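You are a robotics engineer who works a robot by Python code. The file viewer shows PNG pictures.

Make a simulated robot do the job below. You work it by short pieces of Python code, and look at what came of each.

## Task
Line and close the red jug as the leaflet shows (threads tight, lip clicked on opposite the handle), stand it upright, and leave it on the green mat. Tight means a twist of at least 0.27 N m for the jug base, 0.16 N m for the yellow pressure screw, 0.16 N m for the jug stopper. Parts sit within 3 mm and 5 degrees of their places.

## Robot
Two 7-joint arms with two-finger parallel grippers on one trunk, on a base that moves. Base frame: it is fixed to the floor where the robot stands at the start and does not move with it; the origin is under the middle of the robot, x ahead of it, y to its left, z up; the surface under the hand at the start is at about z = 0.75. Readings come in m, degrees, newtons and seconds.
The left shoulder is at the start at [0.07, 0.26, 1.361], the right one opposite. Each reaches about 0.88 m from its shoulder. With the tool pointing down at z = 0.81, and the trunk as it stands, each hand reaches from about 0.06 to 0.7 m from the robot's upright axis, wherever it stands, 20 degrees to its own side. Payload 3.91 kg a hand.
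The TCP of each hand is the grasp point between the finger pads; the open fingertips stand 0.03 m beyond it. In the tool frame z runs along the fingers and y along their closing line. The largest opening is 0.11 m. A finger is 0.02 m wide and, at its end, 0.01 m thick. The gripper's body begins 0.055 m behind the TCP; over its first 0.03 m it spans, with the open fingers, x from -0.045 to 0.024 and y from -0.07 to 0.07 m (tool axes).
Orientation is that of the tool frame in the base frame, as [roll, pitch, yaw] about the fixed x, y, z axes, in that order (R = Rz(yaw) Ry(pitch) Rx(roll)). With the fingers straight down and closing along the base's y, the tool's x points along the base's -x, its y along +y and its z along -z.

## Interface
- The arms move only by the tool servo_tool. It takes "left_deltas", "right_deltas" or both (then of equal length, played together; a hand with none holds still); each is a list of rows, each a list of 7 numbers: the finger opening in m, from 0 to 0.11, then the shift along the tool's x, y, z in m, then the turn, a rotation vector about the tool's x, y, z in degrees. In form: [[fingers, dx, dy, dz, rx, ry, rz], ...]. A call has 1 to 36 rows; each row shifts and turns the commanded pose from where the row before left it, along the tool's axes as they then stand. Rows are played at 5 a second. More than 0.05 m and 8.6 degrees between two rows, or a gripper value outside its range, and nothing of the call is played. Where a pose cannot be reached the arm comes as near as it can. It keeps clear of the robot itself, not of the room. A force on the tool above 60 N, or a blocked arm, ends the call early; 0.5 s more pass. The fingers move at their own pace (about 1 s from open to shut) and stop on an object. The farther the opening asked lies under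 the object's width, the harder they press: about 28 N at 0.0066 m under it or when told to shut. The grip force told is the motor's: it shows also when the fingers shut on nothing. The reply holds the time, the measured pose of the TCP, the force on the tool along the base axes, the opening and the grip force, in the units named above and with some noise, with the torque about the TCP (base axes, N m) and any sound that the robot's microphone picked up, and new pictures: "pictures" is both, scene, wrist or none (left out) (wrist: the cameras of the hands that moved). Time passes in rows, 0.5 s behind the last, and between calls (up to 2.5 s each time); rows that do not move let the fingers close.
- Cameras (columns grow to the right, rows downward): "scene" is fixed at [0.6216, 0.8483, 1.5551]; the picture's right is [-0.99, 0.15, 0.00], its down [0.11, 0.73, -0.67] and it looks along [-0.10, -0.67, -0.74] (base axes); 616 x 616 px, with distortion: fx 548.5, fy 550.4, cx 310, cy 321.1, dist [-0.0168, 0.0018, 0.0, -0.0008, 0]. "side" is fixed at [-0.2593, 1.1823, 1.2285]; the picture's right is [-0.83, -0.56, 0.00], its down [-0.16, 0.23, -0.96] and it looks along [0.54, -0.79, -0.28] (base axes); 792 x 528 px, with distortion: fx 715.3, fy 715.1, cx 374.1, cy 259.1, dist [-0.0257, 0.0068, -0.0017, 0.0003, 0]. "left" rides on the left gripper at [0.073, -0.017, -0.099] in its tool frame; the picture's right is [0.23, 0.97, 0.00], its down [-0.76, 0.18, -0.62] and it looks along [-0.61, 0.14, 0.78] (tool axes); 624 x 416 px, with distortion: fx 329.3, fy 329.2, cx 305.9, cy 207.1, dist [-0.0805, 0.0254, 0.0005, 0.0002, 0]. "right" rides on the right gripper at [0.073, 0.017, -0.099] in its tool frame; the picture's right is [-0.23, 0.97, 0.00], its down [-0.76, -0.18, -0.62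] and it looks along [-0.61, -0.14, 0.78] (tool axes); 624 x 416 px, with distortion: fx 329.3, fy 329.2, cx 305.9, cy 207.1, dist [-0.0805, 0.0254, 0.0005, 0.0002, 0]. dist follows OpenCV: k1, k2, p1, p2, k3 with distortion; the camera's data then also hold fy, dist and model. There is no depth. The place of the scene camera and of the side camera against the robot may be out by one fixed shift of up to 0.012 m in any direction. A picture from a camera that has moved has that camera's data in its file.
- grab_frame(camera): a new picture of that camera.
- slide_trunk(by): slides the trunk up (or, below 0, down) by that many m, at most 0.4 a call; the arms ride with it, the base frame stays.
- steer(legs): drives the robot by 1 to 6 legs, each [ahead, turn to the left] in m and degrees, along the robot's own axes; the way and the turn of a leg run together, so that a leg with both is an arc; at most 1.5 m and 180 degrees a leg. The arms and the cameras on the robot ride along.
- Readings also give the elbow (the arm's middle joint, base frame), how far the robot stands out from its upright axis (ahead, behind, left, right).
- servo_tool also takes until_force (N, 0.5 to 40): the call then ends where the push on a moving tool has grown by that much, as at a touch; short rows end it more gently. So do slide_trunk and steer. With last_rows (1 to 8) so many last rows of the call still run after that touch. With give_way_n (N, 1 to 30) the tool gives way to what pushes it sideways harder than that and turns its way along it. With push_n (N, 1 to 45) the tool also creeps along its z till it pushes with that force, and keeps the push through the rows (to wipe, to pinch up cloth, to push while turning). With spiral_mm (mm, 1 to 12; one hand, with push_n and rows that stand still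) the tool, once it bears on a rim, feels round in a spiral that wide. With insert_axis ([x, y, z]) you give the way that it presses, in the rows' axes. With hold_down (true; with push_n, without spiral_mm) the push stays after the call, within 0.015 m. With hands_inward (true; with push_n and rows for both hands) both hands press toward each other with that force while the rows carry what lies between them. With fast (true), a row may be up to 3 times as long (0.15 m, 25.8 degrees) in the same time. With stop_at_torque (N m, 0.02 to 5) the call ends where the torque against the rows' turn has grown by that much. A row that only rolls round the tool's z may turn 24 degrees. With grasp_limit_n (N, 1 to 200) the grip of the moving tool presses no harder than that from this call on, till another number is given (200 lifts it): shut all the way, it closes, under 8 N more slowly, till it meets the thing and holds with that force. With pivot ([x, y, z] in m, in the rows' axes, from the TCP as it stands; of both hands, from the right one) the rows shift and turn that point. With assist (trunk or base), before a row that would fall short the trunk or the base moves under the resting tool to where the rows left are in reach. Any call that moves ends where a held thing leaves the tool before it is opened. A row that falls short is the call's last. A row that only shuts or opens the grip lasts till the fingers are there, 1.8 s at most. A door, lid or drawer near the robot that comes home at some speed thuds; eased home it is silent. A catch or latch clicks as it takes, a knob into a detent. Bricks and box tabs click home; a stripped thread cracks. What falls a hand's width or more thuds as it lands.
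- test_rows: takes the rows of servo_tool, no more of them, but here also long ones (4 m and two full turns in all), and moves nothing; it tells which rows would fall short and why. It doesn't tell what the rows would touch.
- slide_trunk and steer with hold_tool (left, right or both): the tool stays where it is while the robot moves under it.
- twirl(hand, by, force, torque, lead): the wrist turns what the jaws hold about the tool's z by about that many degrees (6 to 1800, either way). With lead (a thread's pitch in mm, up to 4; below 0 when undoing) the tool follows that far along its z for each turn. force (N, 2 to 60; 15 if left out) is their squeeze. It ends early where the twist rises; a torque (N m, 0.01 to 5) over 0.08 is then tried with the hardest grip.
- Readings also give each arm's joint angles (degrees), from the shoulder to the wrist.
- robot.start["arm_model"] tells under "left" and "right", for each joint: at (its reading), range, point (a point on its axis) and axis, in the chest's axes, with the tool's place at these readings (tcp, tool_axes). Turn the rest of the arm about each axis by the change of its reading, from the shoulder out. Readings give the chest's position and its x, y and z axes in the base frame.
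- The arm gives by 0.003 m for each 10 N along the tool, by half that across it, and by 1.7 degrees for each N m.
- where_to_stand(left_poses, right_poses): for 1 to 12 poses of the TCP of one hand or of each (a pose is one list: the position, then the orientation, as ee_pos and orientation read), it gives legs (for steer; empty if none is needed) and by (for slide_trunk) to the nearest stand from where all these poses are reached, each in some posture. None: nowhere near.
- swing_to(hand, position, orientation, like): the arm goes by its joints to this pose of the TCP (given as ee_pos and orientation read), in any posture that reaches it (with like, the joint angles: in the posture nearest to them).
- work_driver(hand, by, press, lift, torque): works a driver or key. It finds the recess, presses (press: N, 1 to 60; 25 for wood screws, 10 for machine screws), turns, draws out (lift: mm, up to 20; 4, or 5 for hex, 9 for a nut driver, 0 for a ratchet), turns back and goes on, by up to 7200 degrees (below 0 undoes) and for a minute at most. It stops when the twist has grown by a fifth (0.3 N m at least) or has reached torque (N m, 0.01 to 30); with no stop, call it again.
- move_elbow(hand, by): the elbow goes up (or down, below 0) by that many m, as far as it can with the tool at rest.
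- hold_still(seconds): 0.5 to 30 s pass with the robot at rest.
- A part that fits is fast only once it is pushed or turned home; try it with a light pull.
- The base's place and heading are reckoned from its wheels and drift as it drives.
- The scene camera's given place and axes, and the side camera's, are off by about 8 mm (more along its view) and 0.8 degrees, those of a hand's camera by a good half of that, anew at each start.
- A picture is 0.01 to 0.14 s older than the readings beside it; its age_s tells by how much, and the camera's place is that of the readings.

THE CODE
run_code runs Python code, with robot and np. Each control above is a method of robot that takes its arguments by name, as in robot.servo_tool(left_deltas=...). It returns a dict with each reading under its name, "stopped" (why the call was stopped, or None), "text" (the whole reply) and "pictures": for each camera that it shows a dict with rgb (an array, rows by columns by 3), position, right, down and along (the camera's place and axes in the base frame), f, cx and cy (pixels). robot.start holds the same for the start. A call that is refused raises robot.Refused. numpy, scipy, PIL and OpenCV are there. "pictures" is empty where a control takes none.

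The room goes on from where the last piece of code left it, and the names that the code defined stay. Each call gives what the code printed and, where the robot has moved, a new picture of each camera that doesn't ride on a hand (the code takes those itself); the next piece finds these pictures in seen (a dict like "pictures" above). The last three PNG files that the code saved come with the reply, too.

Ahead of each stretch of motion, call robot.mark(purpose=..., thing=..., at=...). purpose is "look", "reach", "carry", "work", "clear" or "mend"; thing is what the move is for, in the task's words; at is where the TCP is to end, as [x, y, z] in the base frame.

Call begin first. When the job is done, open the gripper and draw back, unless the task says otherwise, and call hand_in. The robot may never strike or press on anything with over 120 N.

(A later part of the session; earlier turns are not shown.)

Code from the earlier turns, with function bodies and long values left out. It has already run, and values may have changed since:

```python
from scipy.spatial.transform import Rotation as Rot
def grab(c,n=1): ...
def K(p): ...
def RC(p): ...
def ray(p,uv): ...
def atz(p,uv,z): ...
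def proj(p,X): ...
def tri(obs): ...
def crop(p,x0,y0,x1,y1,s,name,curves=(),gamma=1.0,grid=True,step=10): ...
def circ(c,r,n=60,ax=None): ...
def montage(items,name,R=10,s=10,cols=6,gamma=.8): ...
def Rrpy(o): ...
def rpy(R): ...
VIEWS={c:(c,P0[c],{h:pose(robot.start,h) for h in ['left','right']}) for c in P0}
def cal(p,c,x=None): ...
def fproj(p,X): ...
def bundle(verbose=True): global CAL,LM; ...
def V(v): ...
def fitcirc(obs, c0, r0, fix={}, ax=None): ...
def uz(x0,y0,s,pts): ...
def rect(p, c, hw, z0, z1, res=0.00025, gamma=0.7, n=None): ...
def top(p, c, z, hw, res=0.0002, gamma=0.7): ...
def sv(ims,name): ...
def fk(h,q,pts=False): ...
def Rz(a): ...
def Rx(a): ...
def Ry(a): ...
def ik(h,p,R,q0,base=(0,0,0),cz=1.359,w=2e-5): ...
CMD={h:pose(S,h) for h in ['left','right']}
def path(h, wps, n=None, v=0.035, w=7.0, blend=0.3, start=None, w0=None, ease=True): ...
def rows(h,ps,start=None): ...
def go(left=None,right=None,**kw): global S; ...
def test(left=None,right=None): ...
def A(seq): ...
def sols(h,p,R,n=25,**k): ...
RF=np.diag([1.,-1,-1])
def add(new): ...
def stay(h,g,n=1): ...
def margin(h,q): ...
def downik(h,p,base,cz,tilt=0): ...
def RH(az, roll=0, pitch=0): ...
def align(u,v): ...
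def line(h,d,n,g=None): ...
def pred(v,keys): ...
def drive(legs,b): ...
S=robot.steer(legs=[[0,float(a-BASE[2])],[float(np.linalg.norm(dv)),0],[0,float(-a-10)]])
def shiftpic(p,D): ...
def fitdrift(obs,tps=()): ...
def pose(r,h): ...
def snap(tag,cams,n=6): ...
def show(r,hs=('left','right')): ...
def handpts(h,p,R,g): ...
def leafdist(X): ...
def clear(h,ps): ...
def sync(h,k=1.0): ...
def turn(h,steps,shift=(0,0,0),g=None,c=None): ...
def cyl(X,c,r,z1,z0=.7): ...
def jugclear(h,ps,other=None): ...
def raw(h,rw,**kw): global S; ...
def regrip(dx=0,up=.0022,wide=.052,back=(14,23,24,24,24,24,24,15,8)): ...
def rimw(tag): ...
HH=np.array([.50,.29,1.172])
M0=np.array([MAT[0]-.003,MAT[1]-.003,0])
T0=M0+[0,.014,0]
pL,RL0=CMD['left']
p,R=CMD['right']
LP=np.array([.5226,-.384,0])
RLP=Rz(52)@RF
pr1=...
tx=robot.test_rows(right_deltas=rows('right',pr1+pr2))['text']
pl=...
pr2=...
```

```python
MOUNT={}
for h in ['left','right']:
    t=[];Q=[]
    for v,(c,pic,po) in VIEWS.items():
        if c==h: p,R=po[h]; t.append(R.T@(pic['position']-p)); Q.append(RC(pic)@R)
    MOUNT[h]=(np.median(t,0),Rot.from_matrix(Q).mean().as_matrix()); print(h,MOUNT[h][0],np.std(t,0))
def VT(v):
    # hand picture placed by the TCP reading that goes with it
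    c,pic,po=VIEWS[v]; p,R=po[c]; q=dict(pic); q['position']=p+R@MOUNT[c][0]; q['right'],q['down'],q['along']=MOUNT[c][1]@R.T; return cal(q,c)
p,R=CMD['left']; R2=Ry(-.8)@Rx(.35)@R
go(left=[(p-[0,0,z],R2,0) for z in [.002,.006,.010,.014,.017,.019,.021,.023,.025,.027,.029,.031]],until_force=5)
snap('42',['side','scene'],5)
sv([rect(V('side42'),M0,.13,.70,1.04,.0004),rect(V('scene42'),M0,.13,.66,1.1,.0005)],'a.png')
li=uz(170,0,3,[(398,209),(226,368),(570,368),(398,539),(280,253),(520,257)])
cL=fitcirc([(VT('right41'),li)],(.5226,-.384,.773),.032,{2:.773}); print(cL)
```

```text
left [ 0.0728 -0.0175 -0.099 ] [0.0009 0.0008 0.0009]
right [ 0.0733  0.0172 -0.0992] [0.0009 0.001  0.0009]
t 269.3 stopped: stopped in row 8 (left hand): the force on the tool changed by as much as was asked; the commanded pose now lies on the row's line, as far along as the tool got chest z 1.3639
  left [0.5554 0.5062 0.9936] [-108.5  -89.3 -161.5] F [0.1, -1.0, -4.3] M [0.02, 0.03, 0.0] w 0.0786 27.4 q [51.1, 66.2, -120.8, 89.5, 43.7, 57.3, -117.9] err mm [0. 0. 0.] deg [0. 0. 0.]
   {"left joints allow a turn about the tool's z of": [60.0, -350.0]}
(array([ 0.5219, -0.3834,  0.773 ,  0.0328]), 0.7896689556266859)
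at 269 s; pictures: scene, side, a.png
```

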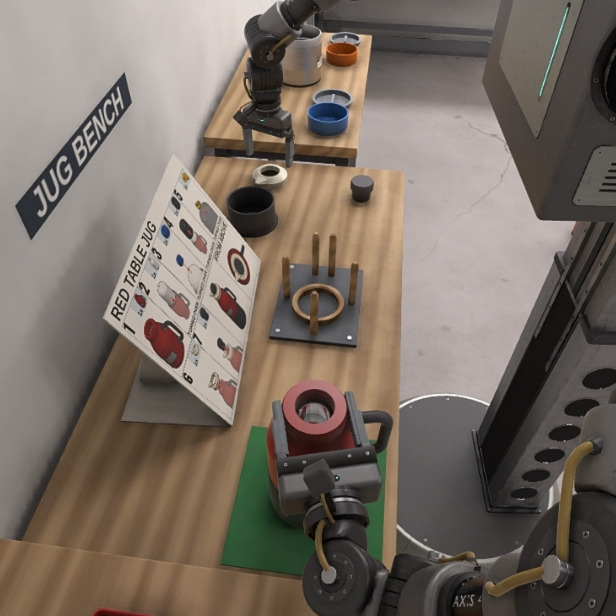

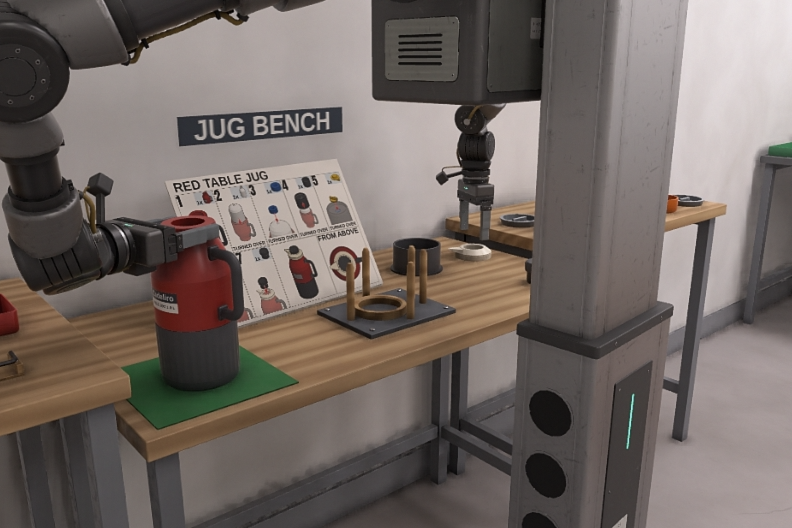

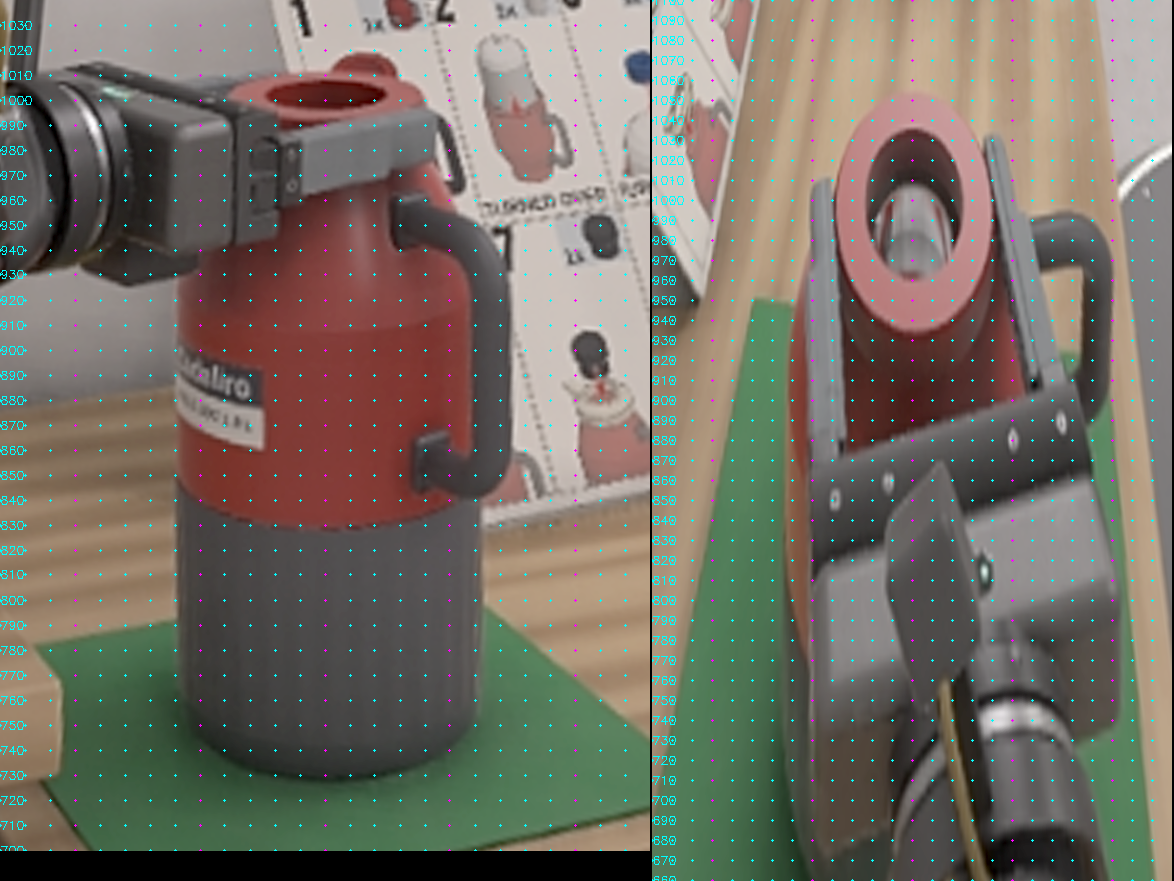

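```python
p,R=CMD['left']; p=p-[0,0,.0007]
pl=[(p,R,0),(p,R,.11)]+path('left',[(p+[-.005,.095,0],RH(-90,0),.11)],start=(p,R),w0=.11,v=.02)
sync('right'); L1=np.array([.5220,-.3833,0]); RLP=Rz(52.4)@RF
pr=stay('right',.1065,2)+path('right',[(L1+[0,0,.7825],RLP,.1065)],n=len(pl)-2,w0=.1065)
robot.mark(purpose='reach',thing='lip',at=list(L1+[0,0,.7825]))
go(left=pl,right=pr)
go(right=stay('right',0,2))
snap('43',['left','right','side','scene'],6)
p,R=pose(S,'right')
sv([crop(VT('right43'),160,0,450,240,3,None,[circ(p+R@[0,0,.0205],.045),circ(p+R@[0,0,.0095],.0328)]),rect(V('side43'),L1,.07,.72,.84,.00025)],'a.png')
sv([top(V('scene43'),M0,1.002,.07,.00025),top(V('scene43'),M0+[-.05,0,0],.955,.08,.00025)],'b.png')
crop(VT('left43'),0,0,624,416,2,'c.png',[circ(M0+[0,0,1.002],.039)],step=20)
for th in (8,12,16):
    for k,pp in [('mat',M0+[0,0,1.025]),('matH',M0+[0,0,1.1]),('stop',(.3065,-.267,.805)),('stopUp',(.40,-.22,.92)),('mid',(.55,.05,1.0))]:
        q,e=downik('right',pp,(.122,.256,th),1.363); print(th,k,round(e,3),q.round(0))
```

```text
t 272.6 stopped: None chest z 1.364
  left [0.5518 0.5988 0.9947] [-166.7  -89.7 -103.3] F [-0.3, 0.6, -0.3] M [-0.02, -0.02, 0.0] w 0.1097 0.0 q [33.5, 69.7, -101.8, 75.0, 56.3, 73.2, -101.8] err mm [ 1.4 -2.4  1.8] deg [ 0.3 -0.1 -0. ]
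  right [ 0.5217 -0.3844  0.7828] [-179.9   -0.1   52.1] F [0.3, -0.4, -0.6] M [-0.01, -0.02, 0.0] w 0.1065 0.1 q [62.4, 38.2, -124.0, 37.1, -38.2, 21.6, -136.6] err mm [-0.3 -1.1  0.3] deg [ 0.1  0.  -0.3]
   {"left joints allow a turn about the tool's z of": [90.0, -360.0], "right joints allow a turn about the tool's z of": [340.0, -50.0]}
t 273.6 stopped: None chest z 1.364
  right [ 0.522  -0.3843  0.7827] [-179.8   -0.1   52.6] F [0.5, 0.0, 0.2] M [-0.03, -0.01, -0.03] w 0.0872 28.4 q [62.4, 38.1, -124.2, 36.8, -38.1, 21.9, -137.0] err mm [ 0.  -1.   0.2] deg [0.2 0.1 0.2]
   {'left_mean force': [0.09, -0.11, 0.07], 'right_mean force': [-0.05, 0.09, 0.42], "right joints allow a turn about the tool's z of": [340.0, -50.0]}
8 mat 0.019 [ 81. -23. -92.  58. -82.  -8. -57.]
8 matH 0.017 [ 93. -23. -95.  64. -82.   5. -51.]
8 stop 0.0 [  45.   82. -133.  106.   -3.  -22.   -1.]
8 stopUp 0.0 [  73.   91. -123.  124.  -45.  -25.   -7.]
8 mid 0.0 [  88.   41. -111.  126.  -73.  -14.   -6.]
12 mat 0.002 [ 83. -23. -95.  55. -84.  -4. -57.]
12 matH 0.0 [  97.  -23. -101.   63.  -80.   12.  -48.]
12 stop 0.0 [  40.   82. -135.  106.    6.  -21.    3.]
12 stopUp 0.0 [  73.   97. -126.  124.  -41.  -25.   -6.]
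12 mid 0.0 [  88.   46. -112.  129.  -72.  -16.   -3.]
16 mat 0.0 [  92.  -19. -112.   68.  -69.   10.  -43.]
16 matH 0.0 [ 100.  -18. -107.   72.  -74.   15.  -41.]
16 stop 0.0 [  33.   82. -137.  105.   14.  -21.    8.]
16 stopUp 0.0 [  73.  102. -130.  124.  -37.  -25.   -5.]
16 mid 0.0 [  88.   51. -113.  133.  -72.  -18.    1.]
at 274 s; pictures: scene, side, a.png, b.png, c.png
```

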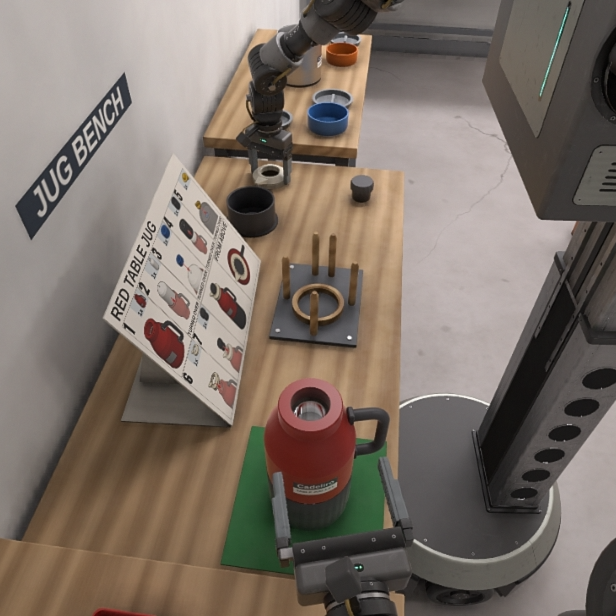

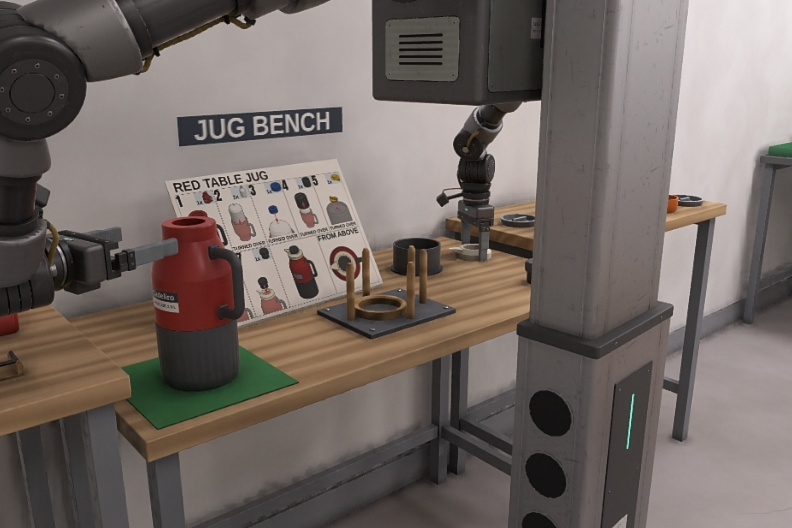

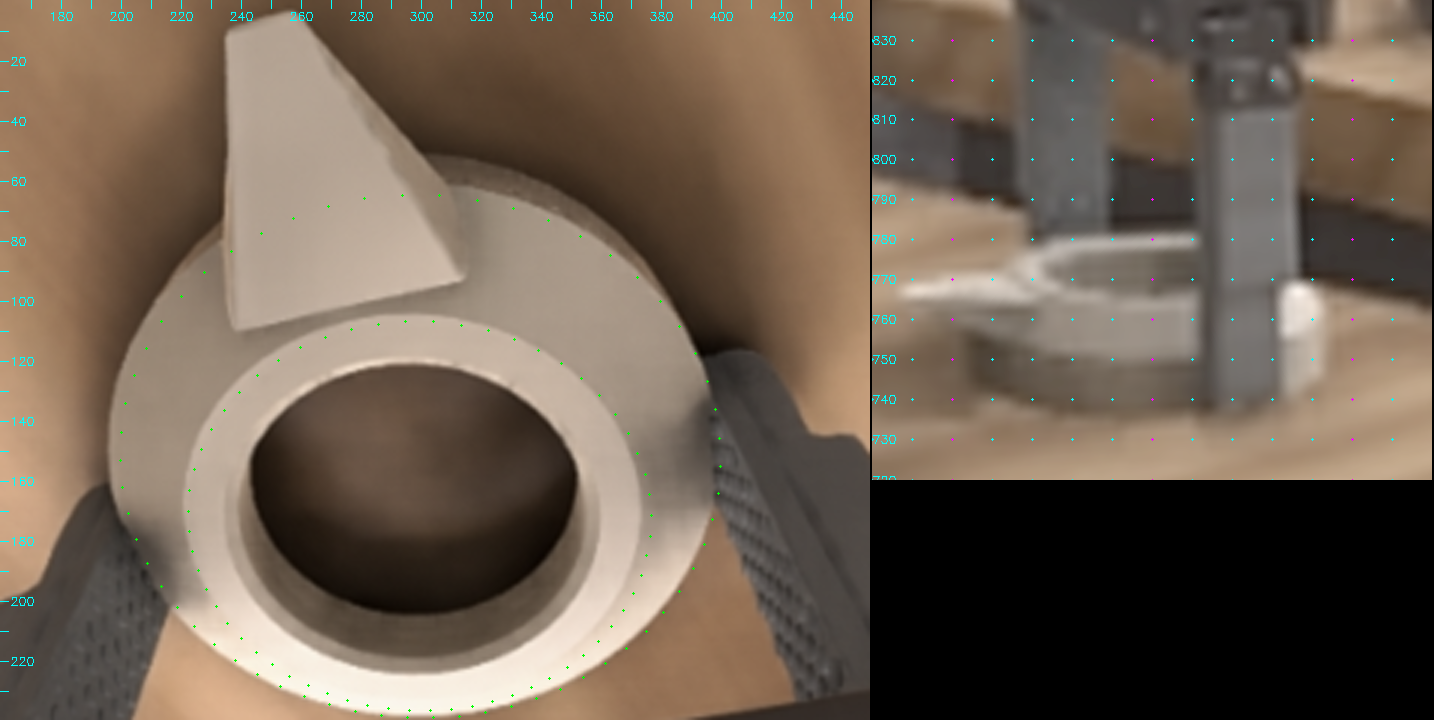

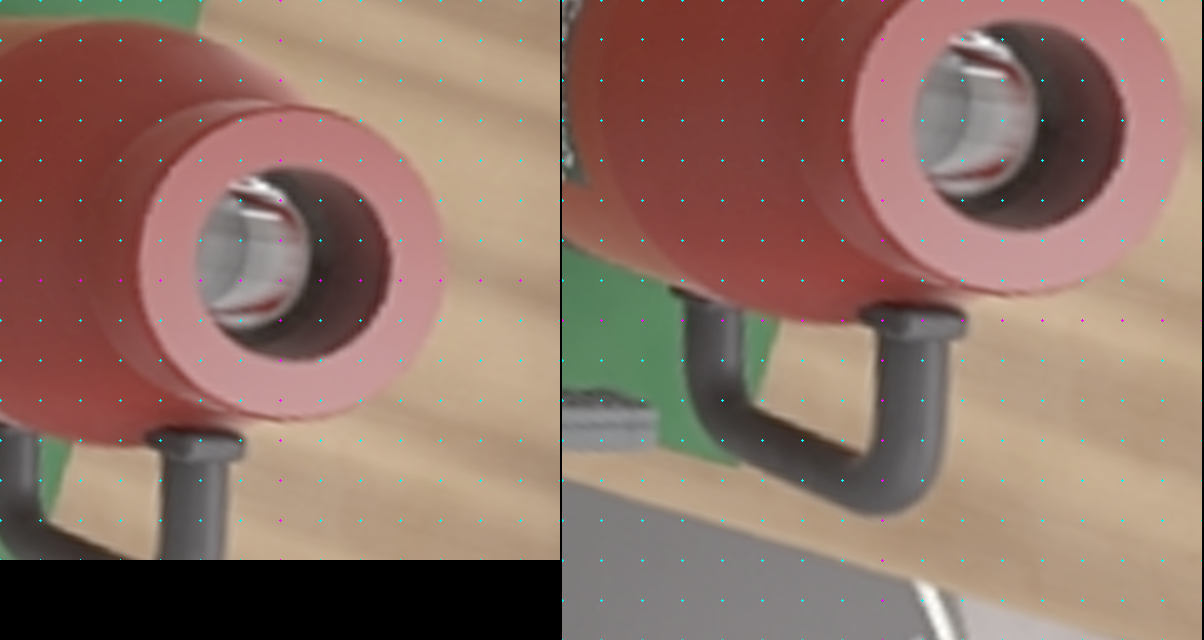

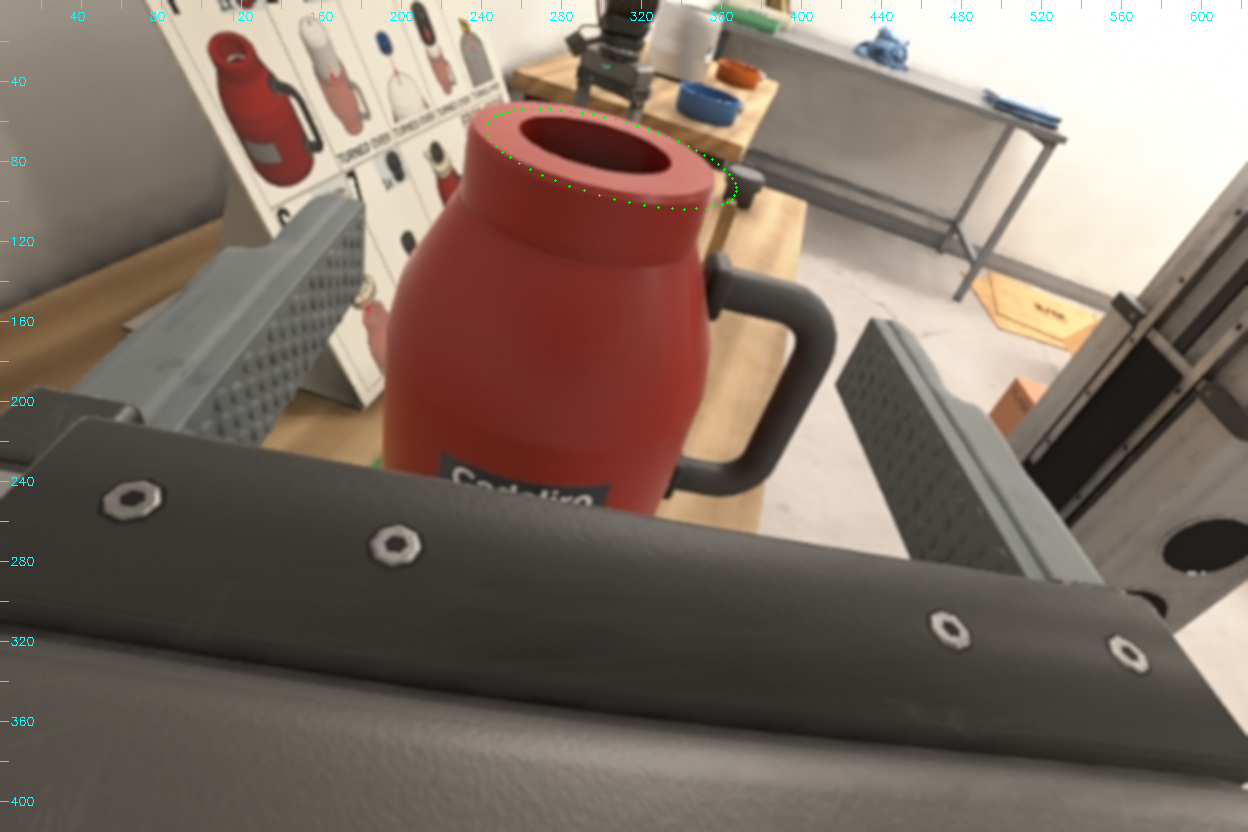

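```python
M1=M0+[.004,-.003,0]
sv([rect(V('side42'),M1,.085,.71,1.03,.00035),rect(V('side43'),M1,.085,.71,1.03,.00035),rect(V('scene43'),M1,.085,.60,1.07,.0005,gamma=.6)],'a.png')
sv([rect(V('side36'),HH,.07,1.13,1.18,.00012,gamma=.5)],'b.png')
```

```text
at 274 s; pictures: a.png, b.png
```

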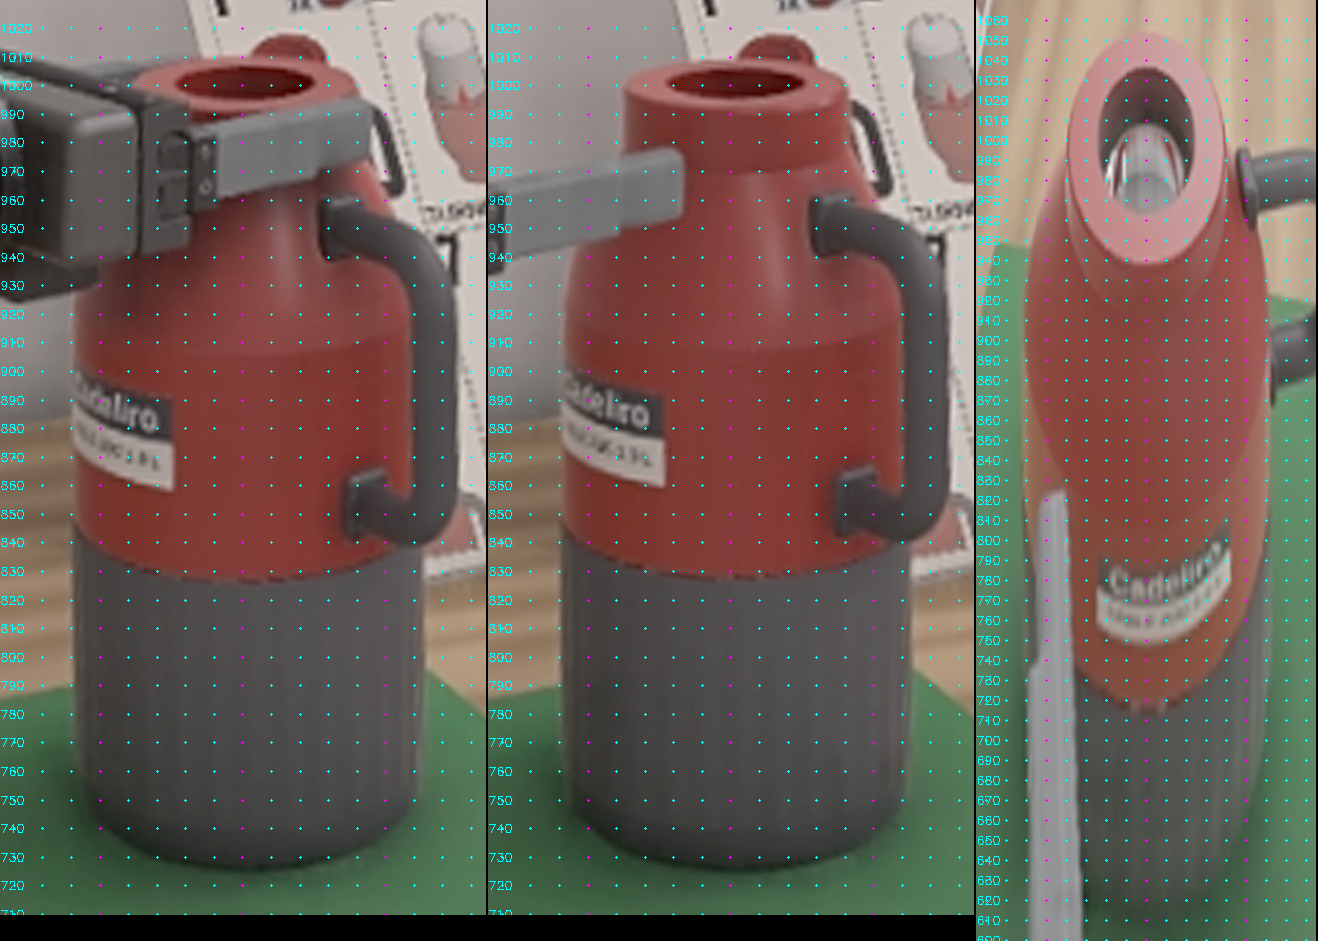

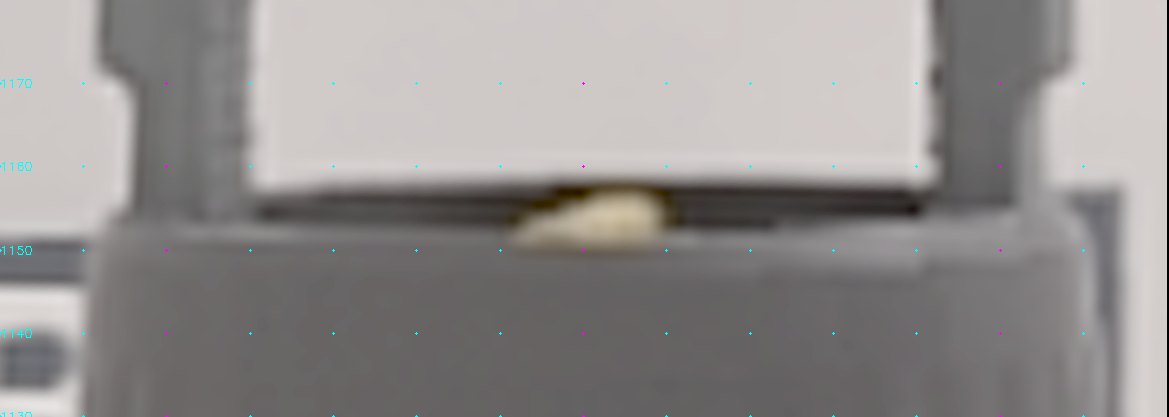

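```python
def rectpt(p,c,hw,z1,res,px,py):
    c=np.array([c[0],c[1],0.]); v=c-p['position']; v[2]=0; v/=np.linalg.norm(v); e=np.array([v[1],-v[0],0])
    return tuple(fproj(p,c+(px*res-hw)*e+[0,0,z1-py*res])[0])
def toppt(p,c,z,hw,res,px,py): return tuple(fproj(p,np.array([c[0]+hw-py*res,c[1]+hw-px*res,z]))[0])
def vert(obs):
    A_=[];b=[]
    for p,uv in obs:
        dd=ray(p,uv); n=np.array([dd[1],-dd[0]]); n/=np.linalg.norm(n); A_.append(n); b.append(n@p['position'][:2])
    return np.linalg.lstsq(np.array(A_),np.array(b),rcond=None)[0]
d,s=V('side43'),V('scene43')
NT,e=tri([(d,rectpt(d,M1,.085,1.03,.00035,737-488,84)),(s,toppt(s,M0,1.002,.07,.00025,293.5,263.5))]); print('neck top',NT,e)
BAR=vert([(d,rectpt(d,M1,.085,1.03,.00035,927.5-488,400)),(s,toppt(s,M0+[-.05,0,0],.955,.08,.00025,800-562,462))]); hv=BAR-NT[:2]
print('bar',BAR,np.linalg.norm(hv),np.degrees(np.arctan2(hv[1],hv[0])))
up,e=tri([(d,rectpt(d,M1,.085,1.03,.00035,833-488,222)),(s,toppt(s,M0+[-.05,0,0],.955,.08,.00025,914-562,322))]); hv=up-NT; print('upper plate',up,e,np.degrees(np.arctan2(hv[1],hv[0])))
v=VT('right43'); p,R=pose(S,'right')
a,b,t1,t2=uz(160,0,3,[(234,331),(466,280),(226,31),(296,10)])
a,b=atz(v,a,.772),atz(v,b,.772); t=(atz(v,t1,.7753)+atz(v,t2,.7753))/2
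cc=fitcirc([(v,uz(160,0,3,[(412,313),(182,512),(641,510),(260,365),(570,365)]))],(.522,-.384,.773),.032,{2:.773})[0]
print('lip in tool',R.T@(cc[:3]-p),cc[3]); ab=R.T@(b-a); tt=R.T@(t-cc[:3]); mm=R.T@((a+b)/2-cc[:3])
print('spout angle in tool',np.degrees(np.arctan2(-ab[0],ab[1])),np.degrees(np.arctan2(tt[1],tt[0])),np.degrees(np.arctan2(mm[1],mm[0])))
TH=28.0; RC0=np.array([.122,.256,0])
def unturn(x): return RC0+Rz(-TH)@(np.array(x)-RC0)
print(unturn((.57,.33,1.08)),unturn((.56,.40,1.08)))
pr=path('right',[(L1+[0,0,.87],RLP,0),((.50,-.2,1.02),Rz(20)@RF,0),(unturn((.565,.36,1.085)),Rz(-TH)@RF,0)],v=.036,blend=.45)
print(len(pr)); clear('right',pr); test(right=pr)
for az in (-45,-30,-15):
    q=np.array(S['left_joint angles']); dv=Rz(az)@[1,0,0]; hb=np.r_[BAR,.91]
    for pp,RR in [(RC0+Rz(TH)@(CMD['left'][0]-RC0),RH(-90+TH,0)),(hb-.09*dv,RH(az,0)),(hb-.017*dv,RH(az,0))]:
        q,e=ik('left',pp,RR,q,(.122,.256,-10.7+TH)); print(az,q.round(0),round(e,3),Rz(-10.7+TH)@fk('left',q,True)[2][3]+RC0+[0,0,1.36])
```

```text
neck top [0.5594 0.4866 1.0001] [0.00043192453914760496, 0.00043192453914757476]
bar [0.46   0.4894] 0.09939843223511668 178.41405933260032
upper plate [0.5067 0.4885 0.963 ] [7.441902925475237e-05, 7.441902925449826e-05] 177.89067849917313
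lip in tool [ 0.0016 -0.0006  0.0097] 0.03235772412374383
spout angle in tool 0.5223049457529272 0.15814619138648459 0.02943710075176725
[0.5523 0.111  1.08  ] [0.5763 0.1775 1.08  ]
21
clearance leaflet, wall, table [0.159  0.122  0.0082]
every row is in reach
-45 [  34.   70. -102.   75.   56.   73. -101.] 0.0 [0.0892 0.8785 1.2236]
-45 [  30.   52. -111.   95.   47.   30. -134.] 0.0 [0.1403 0.8293 1.1351]
-45 [  33.   45. -110.   95.   44.   23. -135.] 0.0 [0.1809 0.8044 1.1128]
-30 [  34.   70. -102.   75.   56.   73. -101.] 0.0 [0.0892 0.8785 1.2236]
-30 [  19.   50. -107.  101.   57.   19. -143.] 0.0 [0.1085 0.8055 1.1044]
-30 [  24.   43. -104.   99.   53.   12. -142.] 0.0 [0.1516 0.7824 1.0841]
-15 [  34.   70. -102.   75.   56.   73. -101.] 0.0 [0.0892 0.8785 1.2236]
-15 [   9.   42. -101.  104.   68.   10. -153.] 0.0 [0.0815 0.76   1.0635]
-15 [  15.   37.  -99.  101.   63.    4. -151.] 0.0 [0.127  0.7433 1.0499]
at 274 s; pictures: scene, side
```

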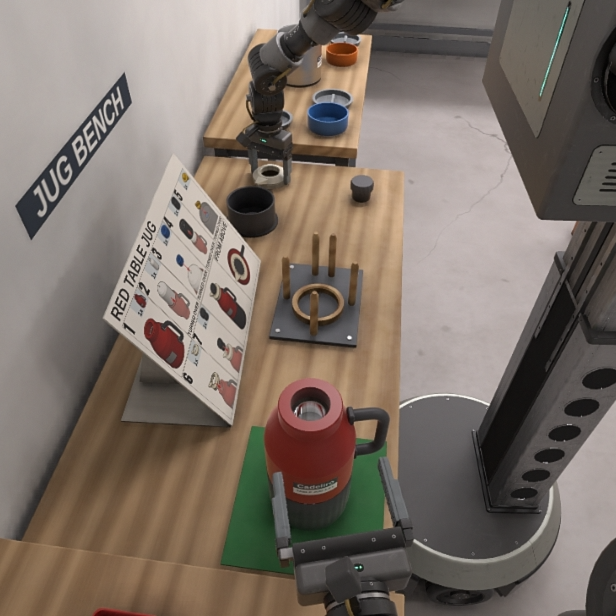

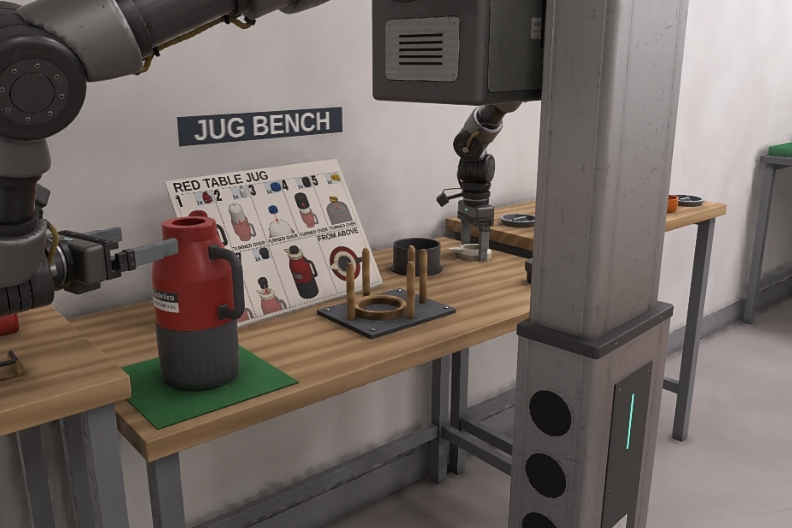

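```python
robot.mark(purpose='carry',thing='lip',at=[float(NT[0]),float(NT[1]),1.025])
go(right=pr)
if not S['stopped'] and S['right_width']>.08:
    S=robot.steer(legs=[[0,TH]])
    for h in CMD: CMD[h]=pose(S,h)
    show(S); print(S['robot x, y, heading'])
    snap('44',['left','right','scene','side'])
    LM['neck']=NT
    it=pred('right44',['matB','matC','bolt1','bolt2','pl1','pl2','neck','tabNL'])+pred('left44',['leafTL','leafTR','leafBR','neck','bolt2','bolt3','pl2','stop','tab3b'])
    montage(it,'a.png',R=20,s=5)
    sv([crop(V('left44'),0,0,624,416,1,None,[circ(NT,.039)],step=20),crop(V('right44'),0,0,624,416,1,None,[circ(NT,.039)],step=20)],'b.png')
```

```text
t 278.4 stopped: None chest z 1.3634
  right [0.5632 0.14   1.0846] [179.9   0.1 -28. ] F [0.6, -0.4, -0.8] M [-0.01, -0.01, 0.0] w 0.0872 28.3 q [101.2, 3.2, -108.7, 104.5, -69.9, 6.5, 27.7] err mm [ 1.3  0.1 -0.4] deg [-0.   0.1 -0. ]
   {"right joints allow a turn about the tool's z of": [140.0, -210.0]}
t 280.4 stopped: None chest z 1.3644
  left [0.3391 0.7591 0.9933] [-173.4  -89.5  -68.7] F [0.1, -1.1, 0.0] M [0.0, 0.0, -0.01] w 0.1097 0.0 q [33.1, 69.5, -101.5, 74.7, 56.5, 73.3, -101.6] err mm [0. 0. 0.] deg [0. 0. 0.]
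  right [0.5654 0.3579 1.0844] [180.    0.1  -0. ] F [-0.3, 0.0, -0.5] M [0.0, -0.02, 0.01] w 0.0872 28.0 q [101.2, 3.2, -108.7, 104.4, -69.9, 6.5, 27.6] err mm [0. 0. 0.] deg [0. 0. 0.]
[0.1201, 0.2537, 17.3]
at 280 s; pictures: scene, side, a.png, b.png
```

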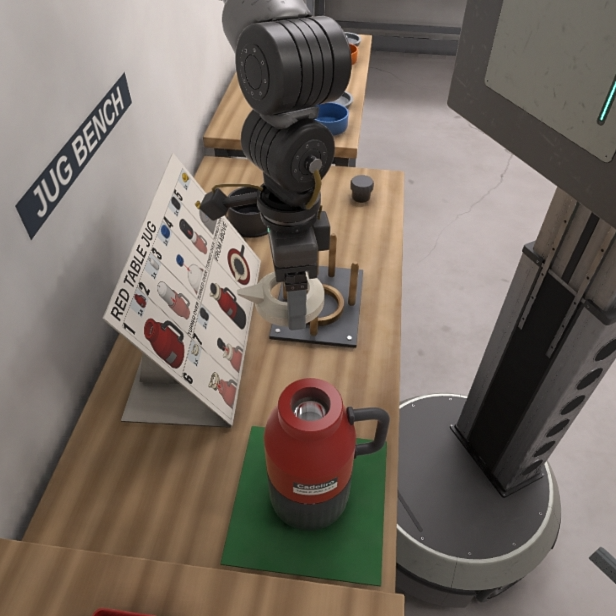

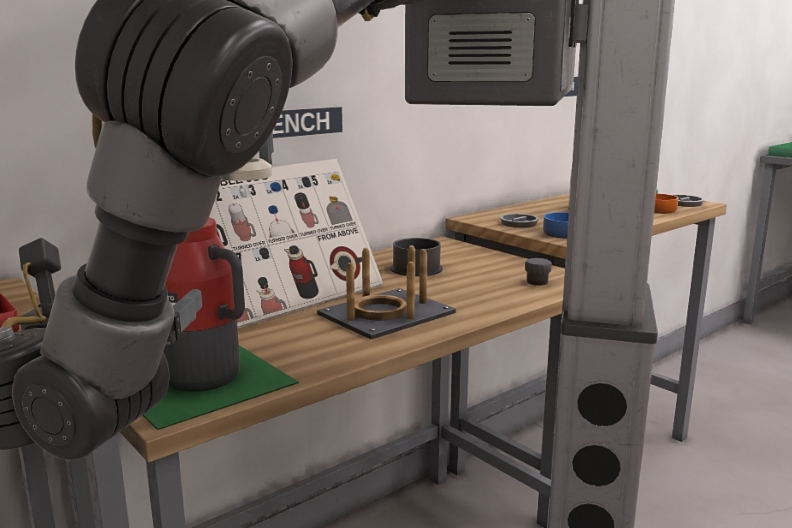

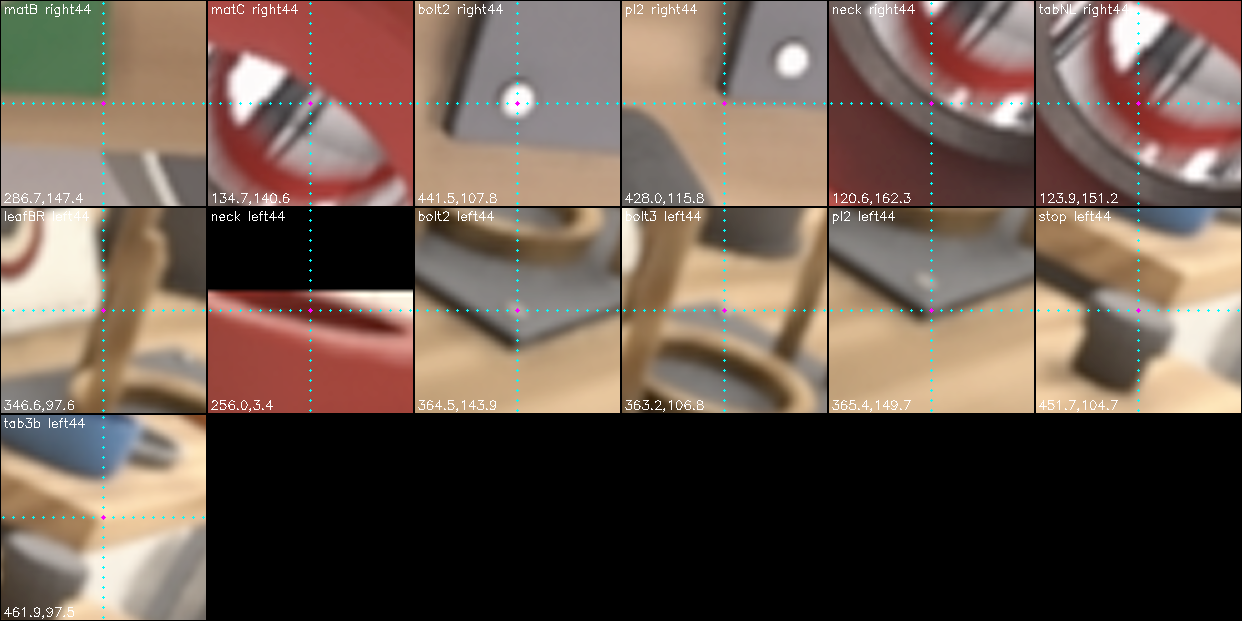

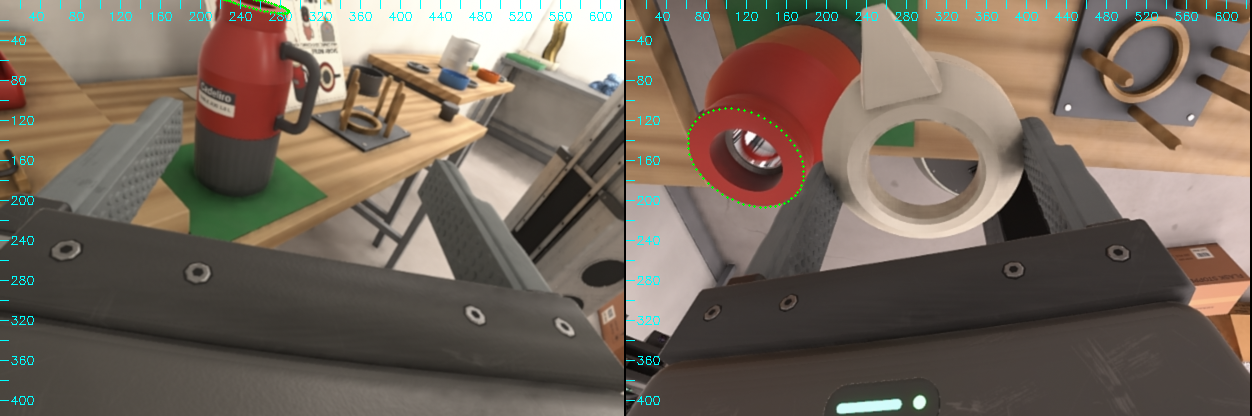

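```python
RLN=Rz(-1.5)@RF; TL=np.r_[NT[:2],0]-RLN@[.0014,0,0]
pr=path('right',[(TL+[0,0,1.08],RLN,0),(TL+[0,0,1.044],RLN,0)],v=.02,blend=.5)
pl=path('left',[((.385,.565,1.0),RH(-35,0),.05)],n=len(pr))
print(len(pr)); tx=robot.test_rows(right_deltas=rows('right',pr+[(TL+[0,0,1.015],RLN,0)]),left_deltas=rows('left',pl+pl[-1:]))['text']; print(tx)
if 'every row' in tx:
    go(left=pl,right=pr)
    snap('45',['left','right','scene','side'])
    p,R=pose(S,'right')
    sv([crop(VT('right45'),160,0,450,240,4,None,[circ(NT,.0245),circ(NT,.039)])],'a.png')
    sv([rect(VT('left45'),NT,.075,.95,1.06,.00025),rect(V('side45'),NT,.075,.95,1.06,.00025)],'b.png')
    sv([rect(V('scene45'),NT,.12,.88,1.12,.0003)],'c.png')
```

```text
11
every row is in reach
t 283.2 stopped: None chest z 1.3653
  left [0.3843 0.5663 1.0015] [ -58.3  -89.8 -156.3] F [0.5, 0.2, 0.5] M [-0.01, -0.04, -0.01] w 0.0495 0.0 q [35.1, 61.8, -118.4, 116.9, 54.0, 17.8, -142.6] err mm [-0.7  1.3  1.5] deg [ 0.1 -0.2  0.4]
  right [0.5575 0.4881 1.044 ] [179.9  -0.1  -1.6] F [-0.3, 0.0, 0.6] M [-0.01, 0.03, 0.0] w 0.0872 27.6 q [95.6, -17.4, -112.3, 72.5, -68.7, 12.0, 19.7] err mm [-0.5  1.5 -0. ] deg [-0.1 -0.1 -0.1]
   {"left joints allow a turn about the tool's z of": [30.0, -310.0], "right joints allow a turn about the tool's z of": [160.0, -200.0]}
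at 283 s; pictures: scene, side, a.png, b.png, c.png
```

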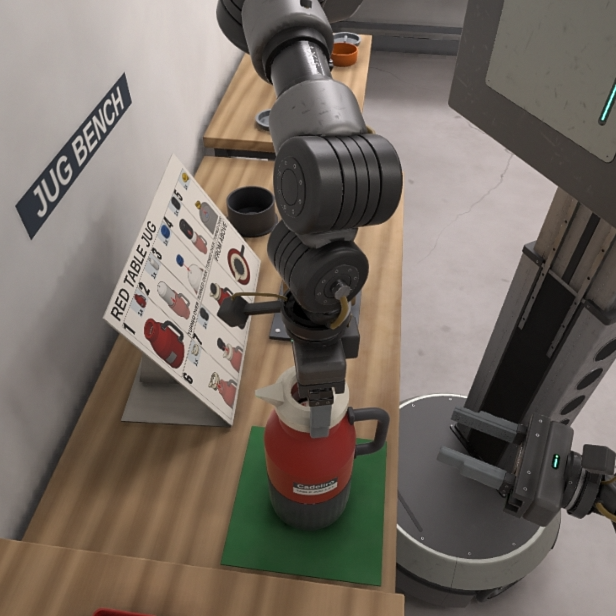

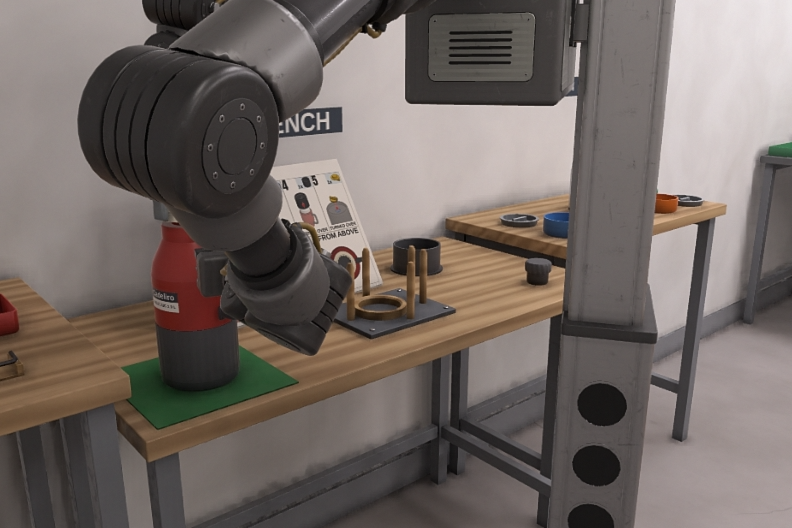

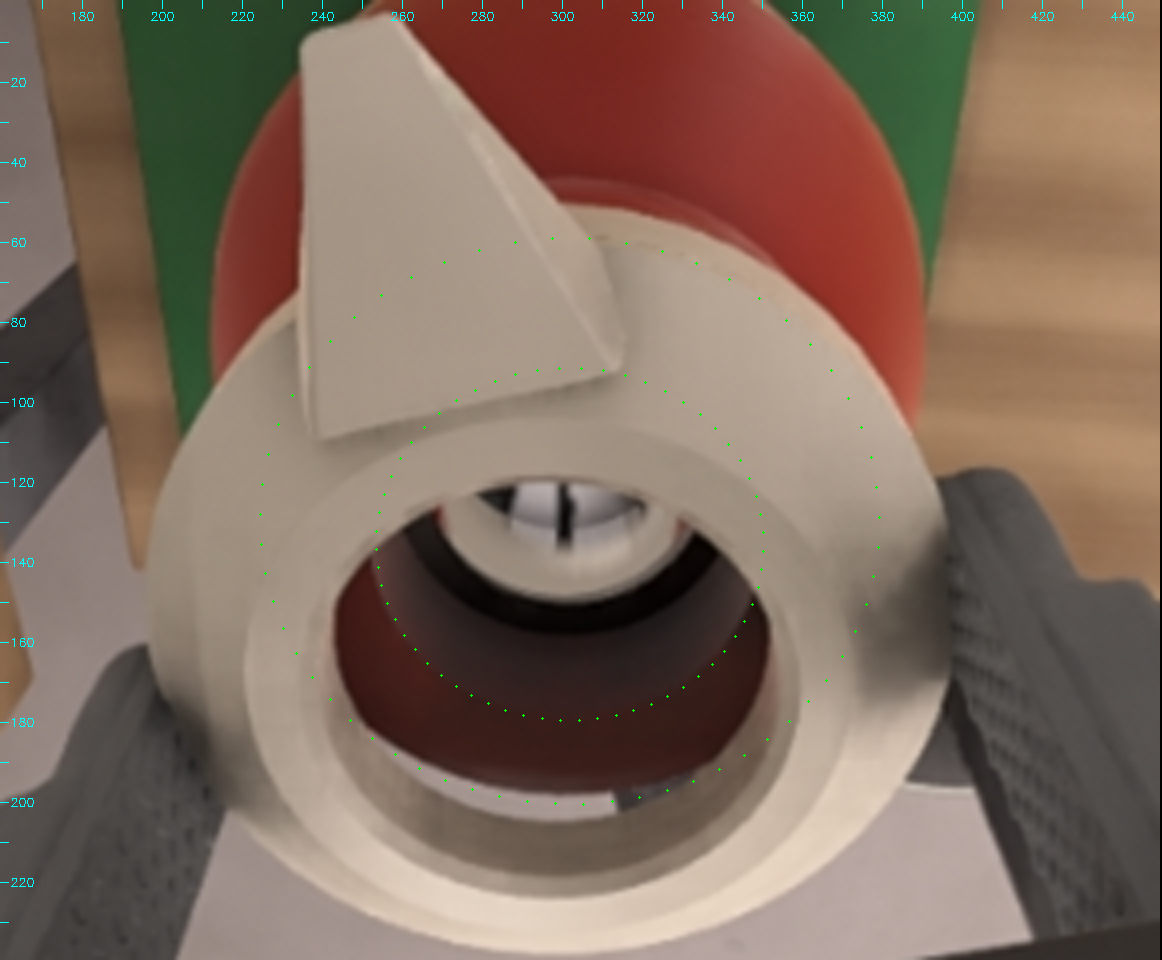

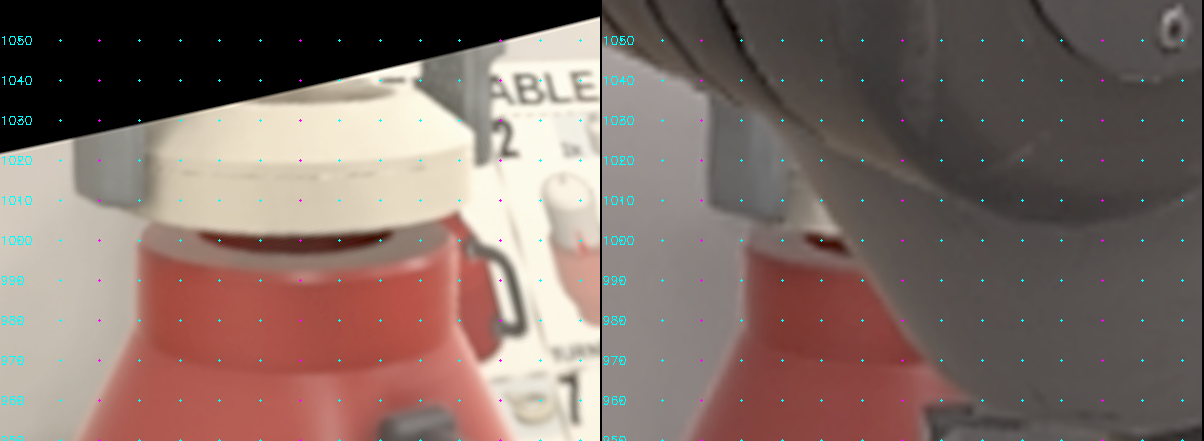

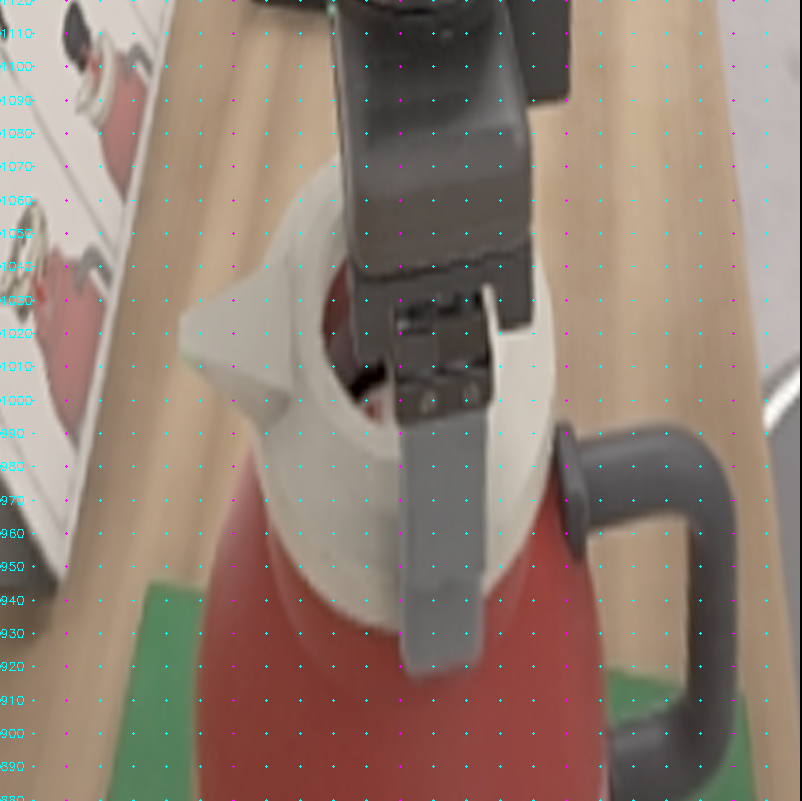

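```python
p,R=CMD['right']; d0=np.array([.0007,-.0016,0])
go(right=[(p+d0+[0,0,-z],R,0) for z in [.002,.005,.008,.010,.012,.014,.016,.018,.020,.022,.024,.026]],until_force=4)
print(S['text'][-300:])
snap('46',['left','right','scene','side'])
sv([crop(VT('right46'),160,0,450,240,3,None,[circ(NT,.0245),circ(NT,.039)])],'a.png')
sv([rect(VT('left46'),NT,.075,.95,1.06,.00025),rect(V('side46'),NT,.075,.95,1.06,.00025)],'b.png')
```

```text
t 286.2 stopped: stopped in row 12 (right hand): the force on the tool changed by as much as was asked; the commanded pose now lies on the row's line, as far along as the tool got chest z 1.3652
  right [0.5569 0.4855 1.0229] [-179.9   -0.1   -1.6] F [0.4, -0.4, 0.5] M [0.15, 0.04, -0.01] w 0.0872 27.9 q [93.1, -17.4, -113.7, 71.5, -67.3, 10.2, 19.0] err mm [0. 0. 0.] deg [0. 0. 0.]
   {"right joints allow a turn about the tool's z of": [160.0, -200.0], 'heard': 'snap'}
, 0.331]
chest position: [0.1224, 0.251, 1.3652]
chest axes: [[0.9561, 0.2929, 0.0], [-0.2929, 0.9561, 0.0], [0.0, 0.0, 1.0]]
heard: snap
stopped in row 12 (right hand): the force on the tool changed by as much as was asked; the commanded pose now lies on the row's line, as far along as the tool got
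at 286 s; pictures: scene, side, a.png, b.png
```

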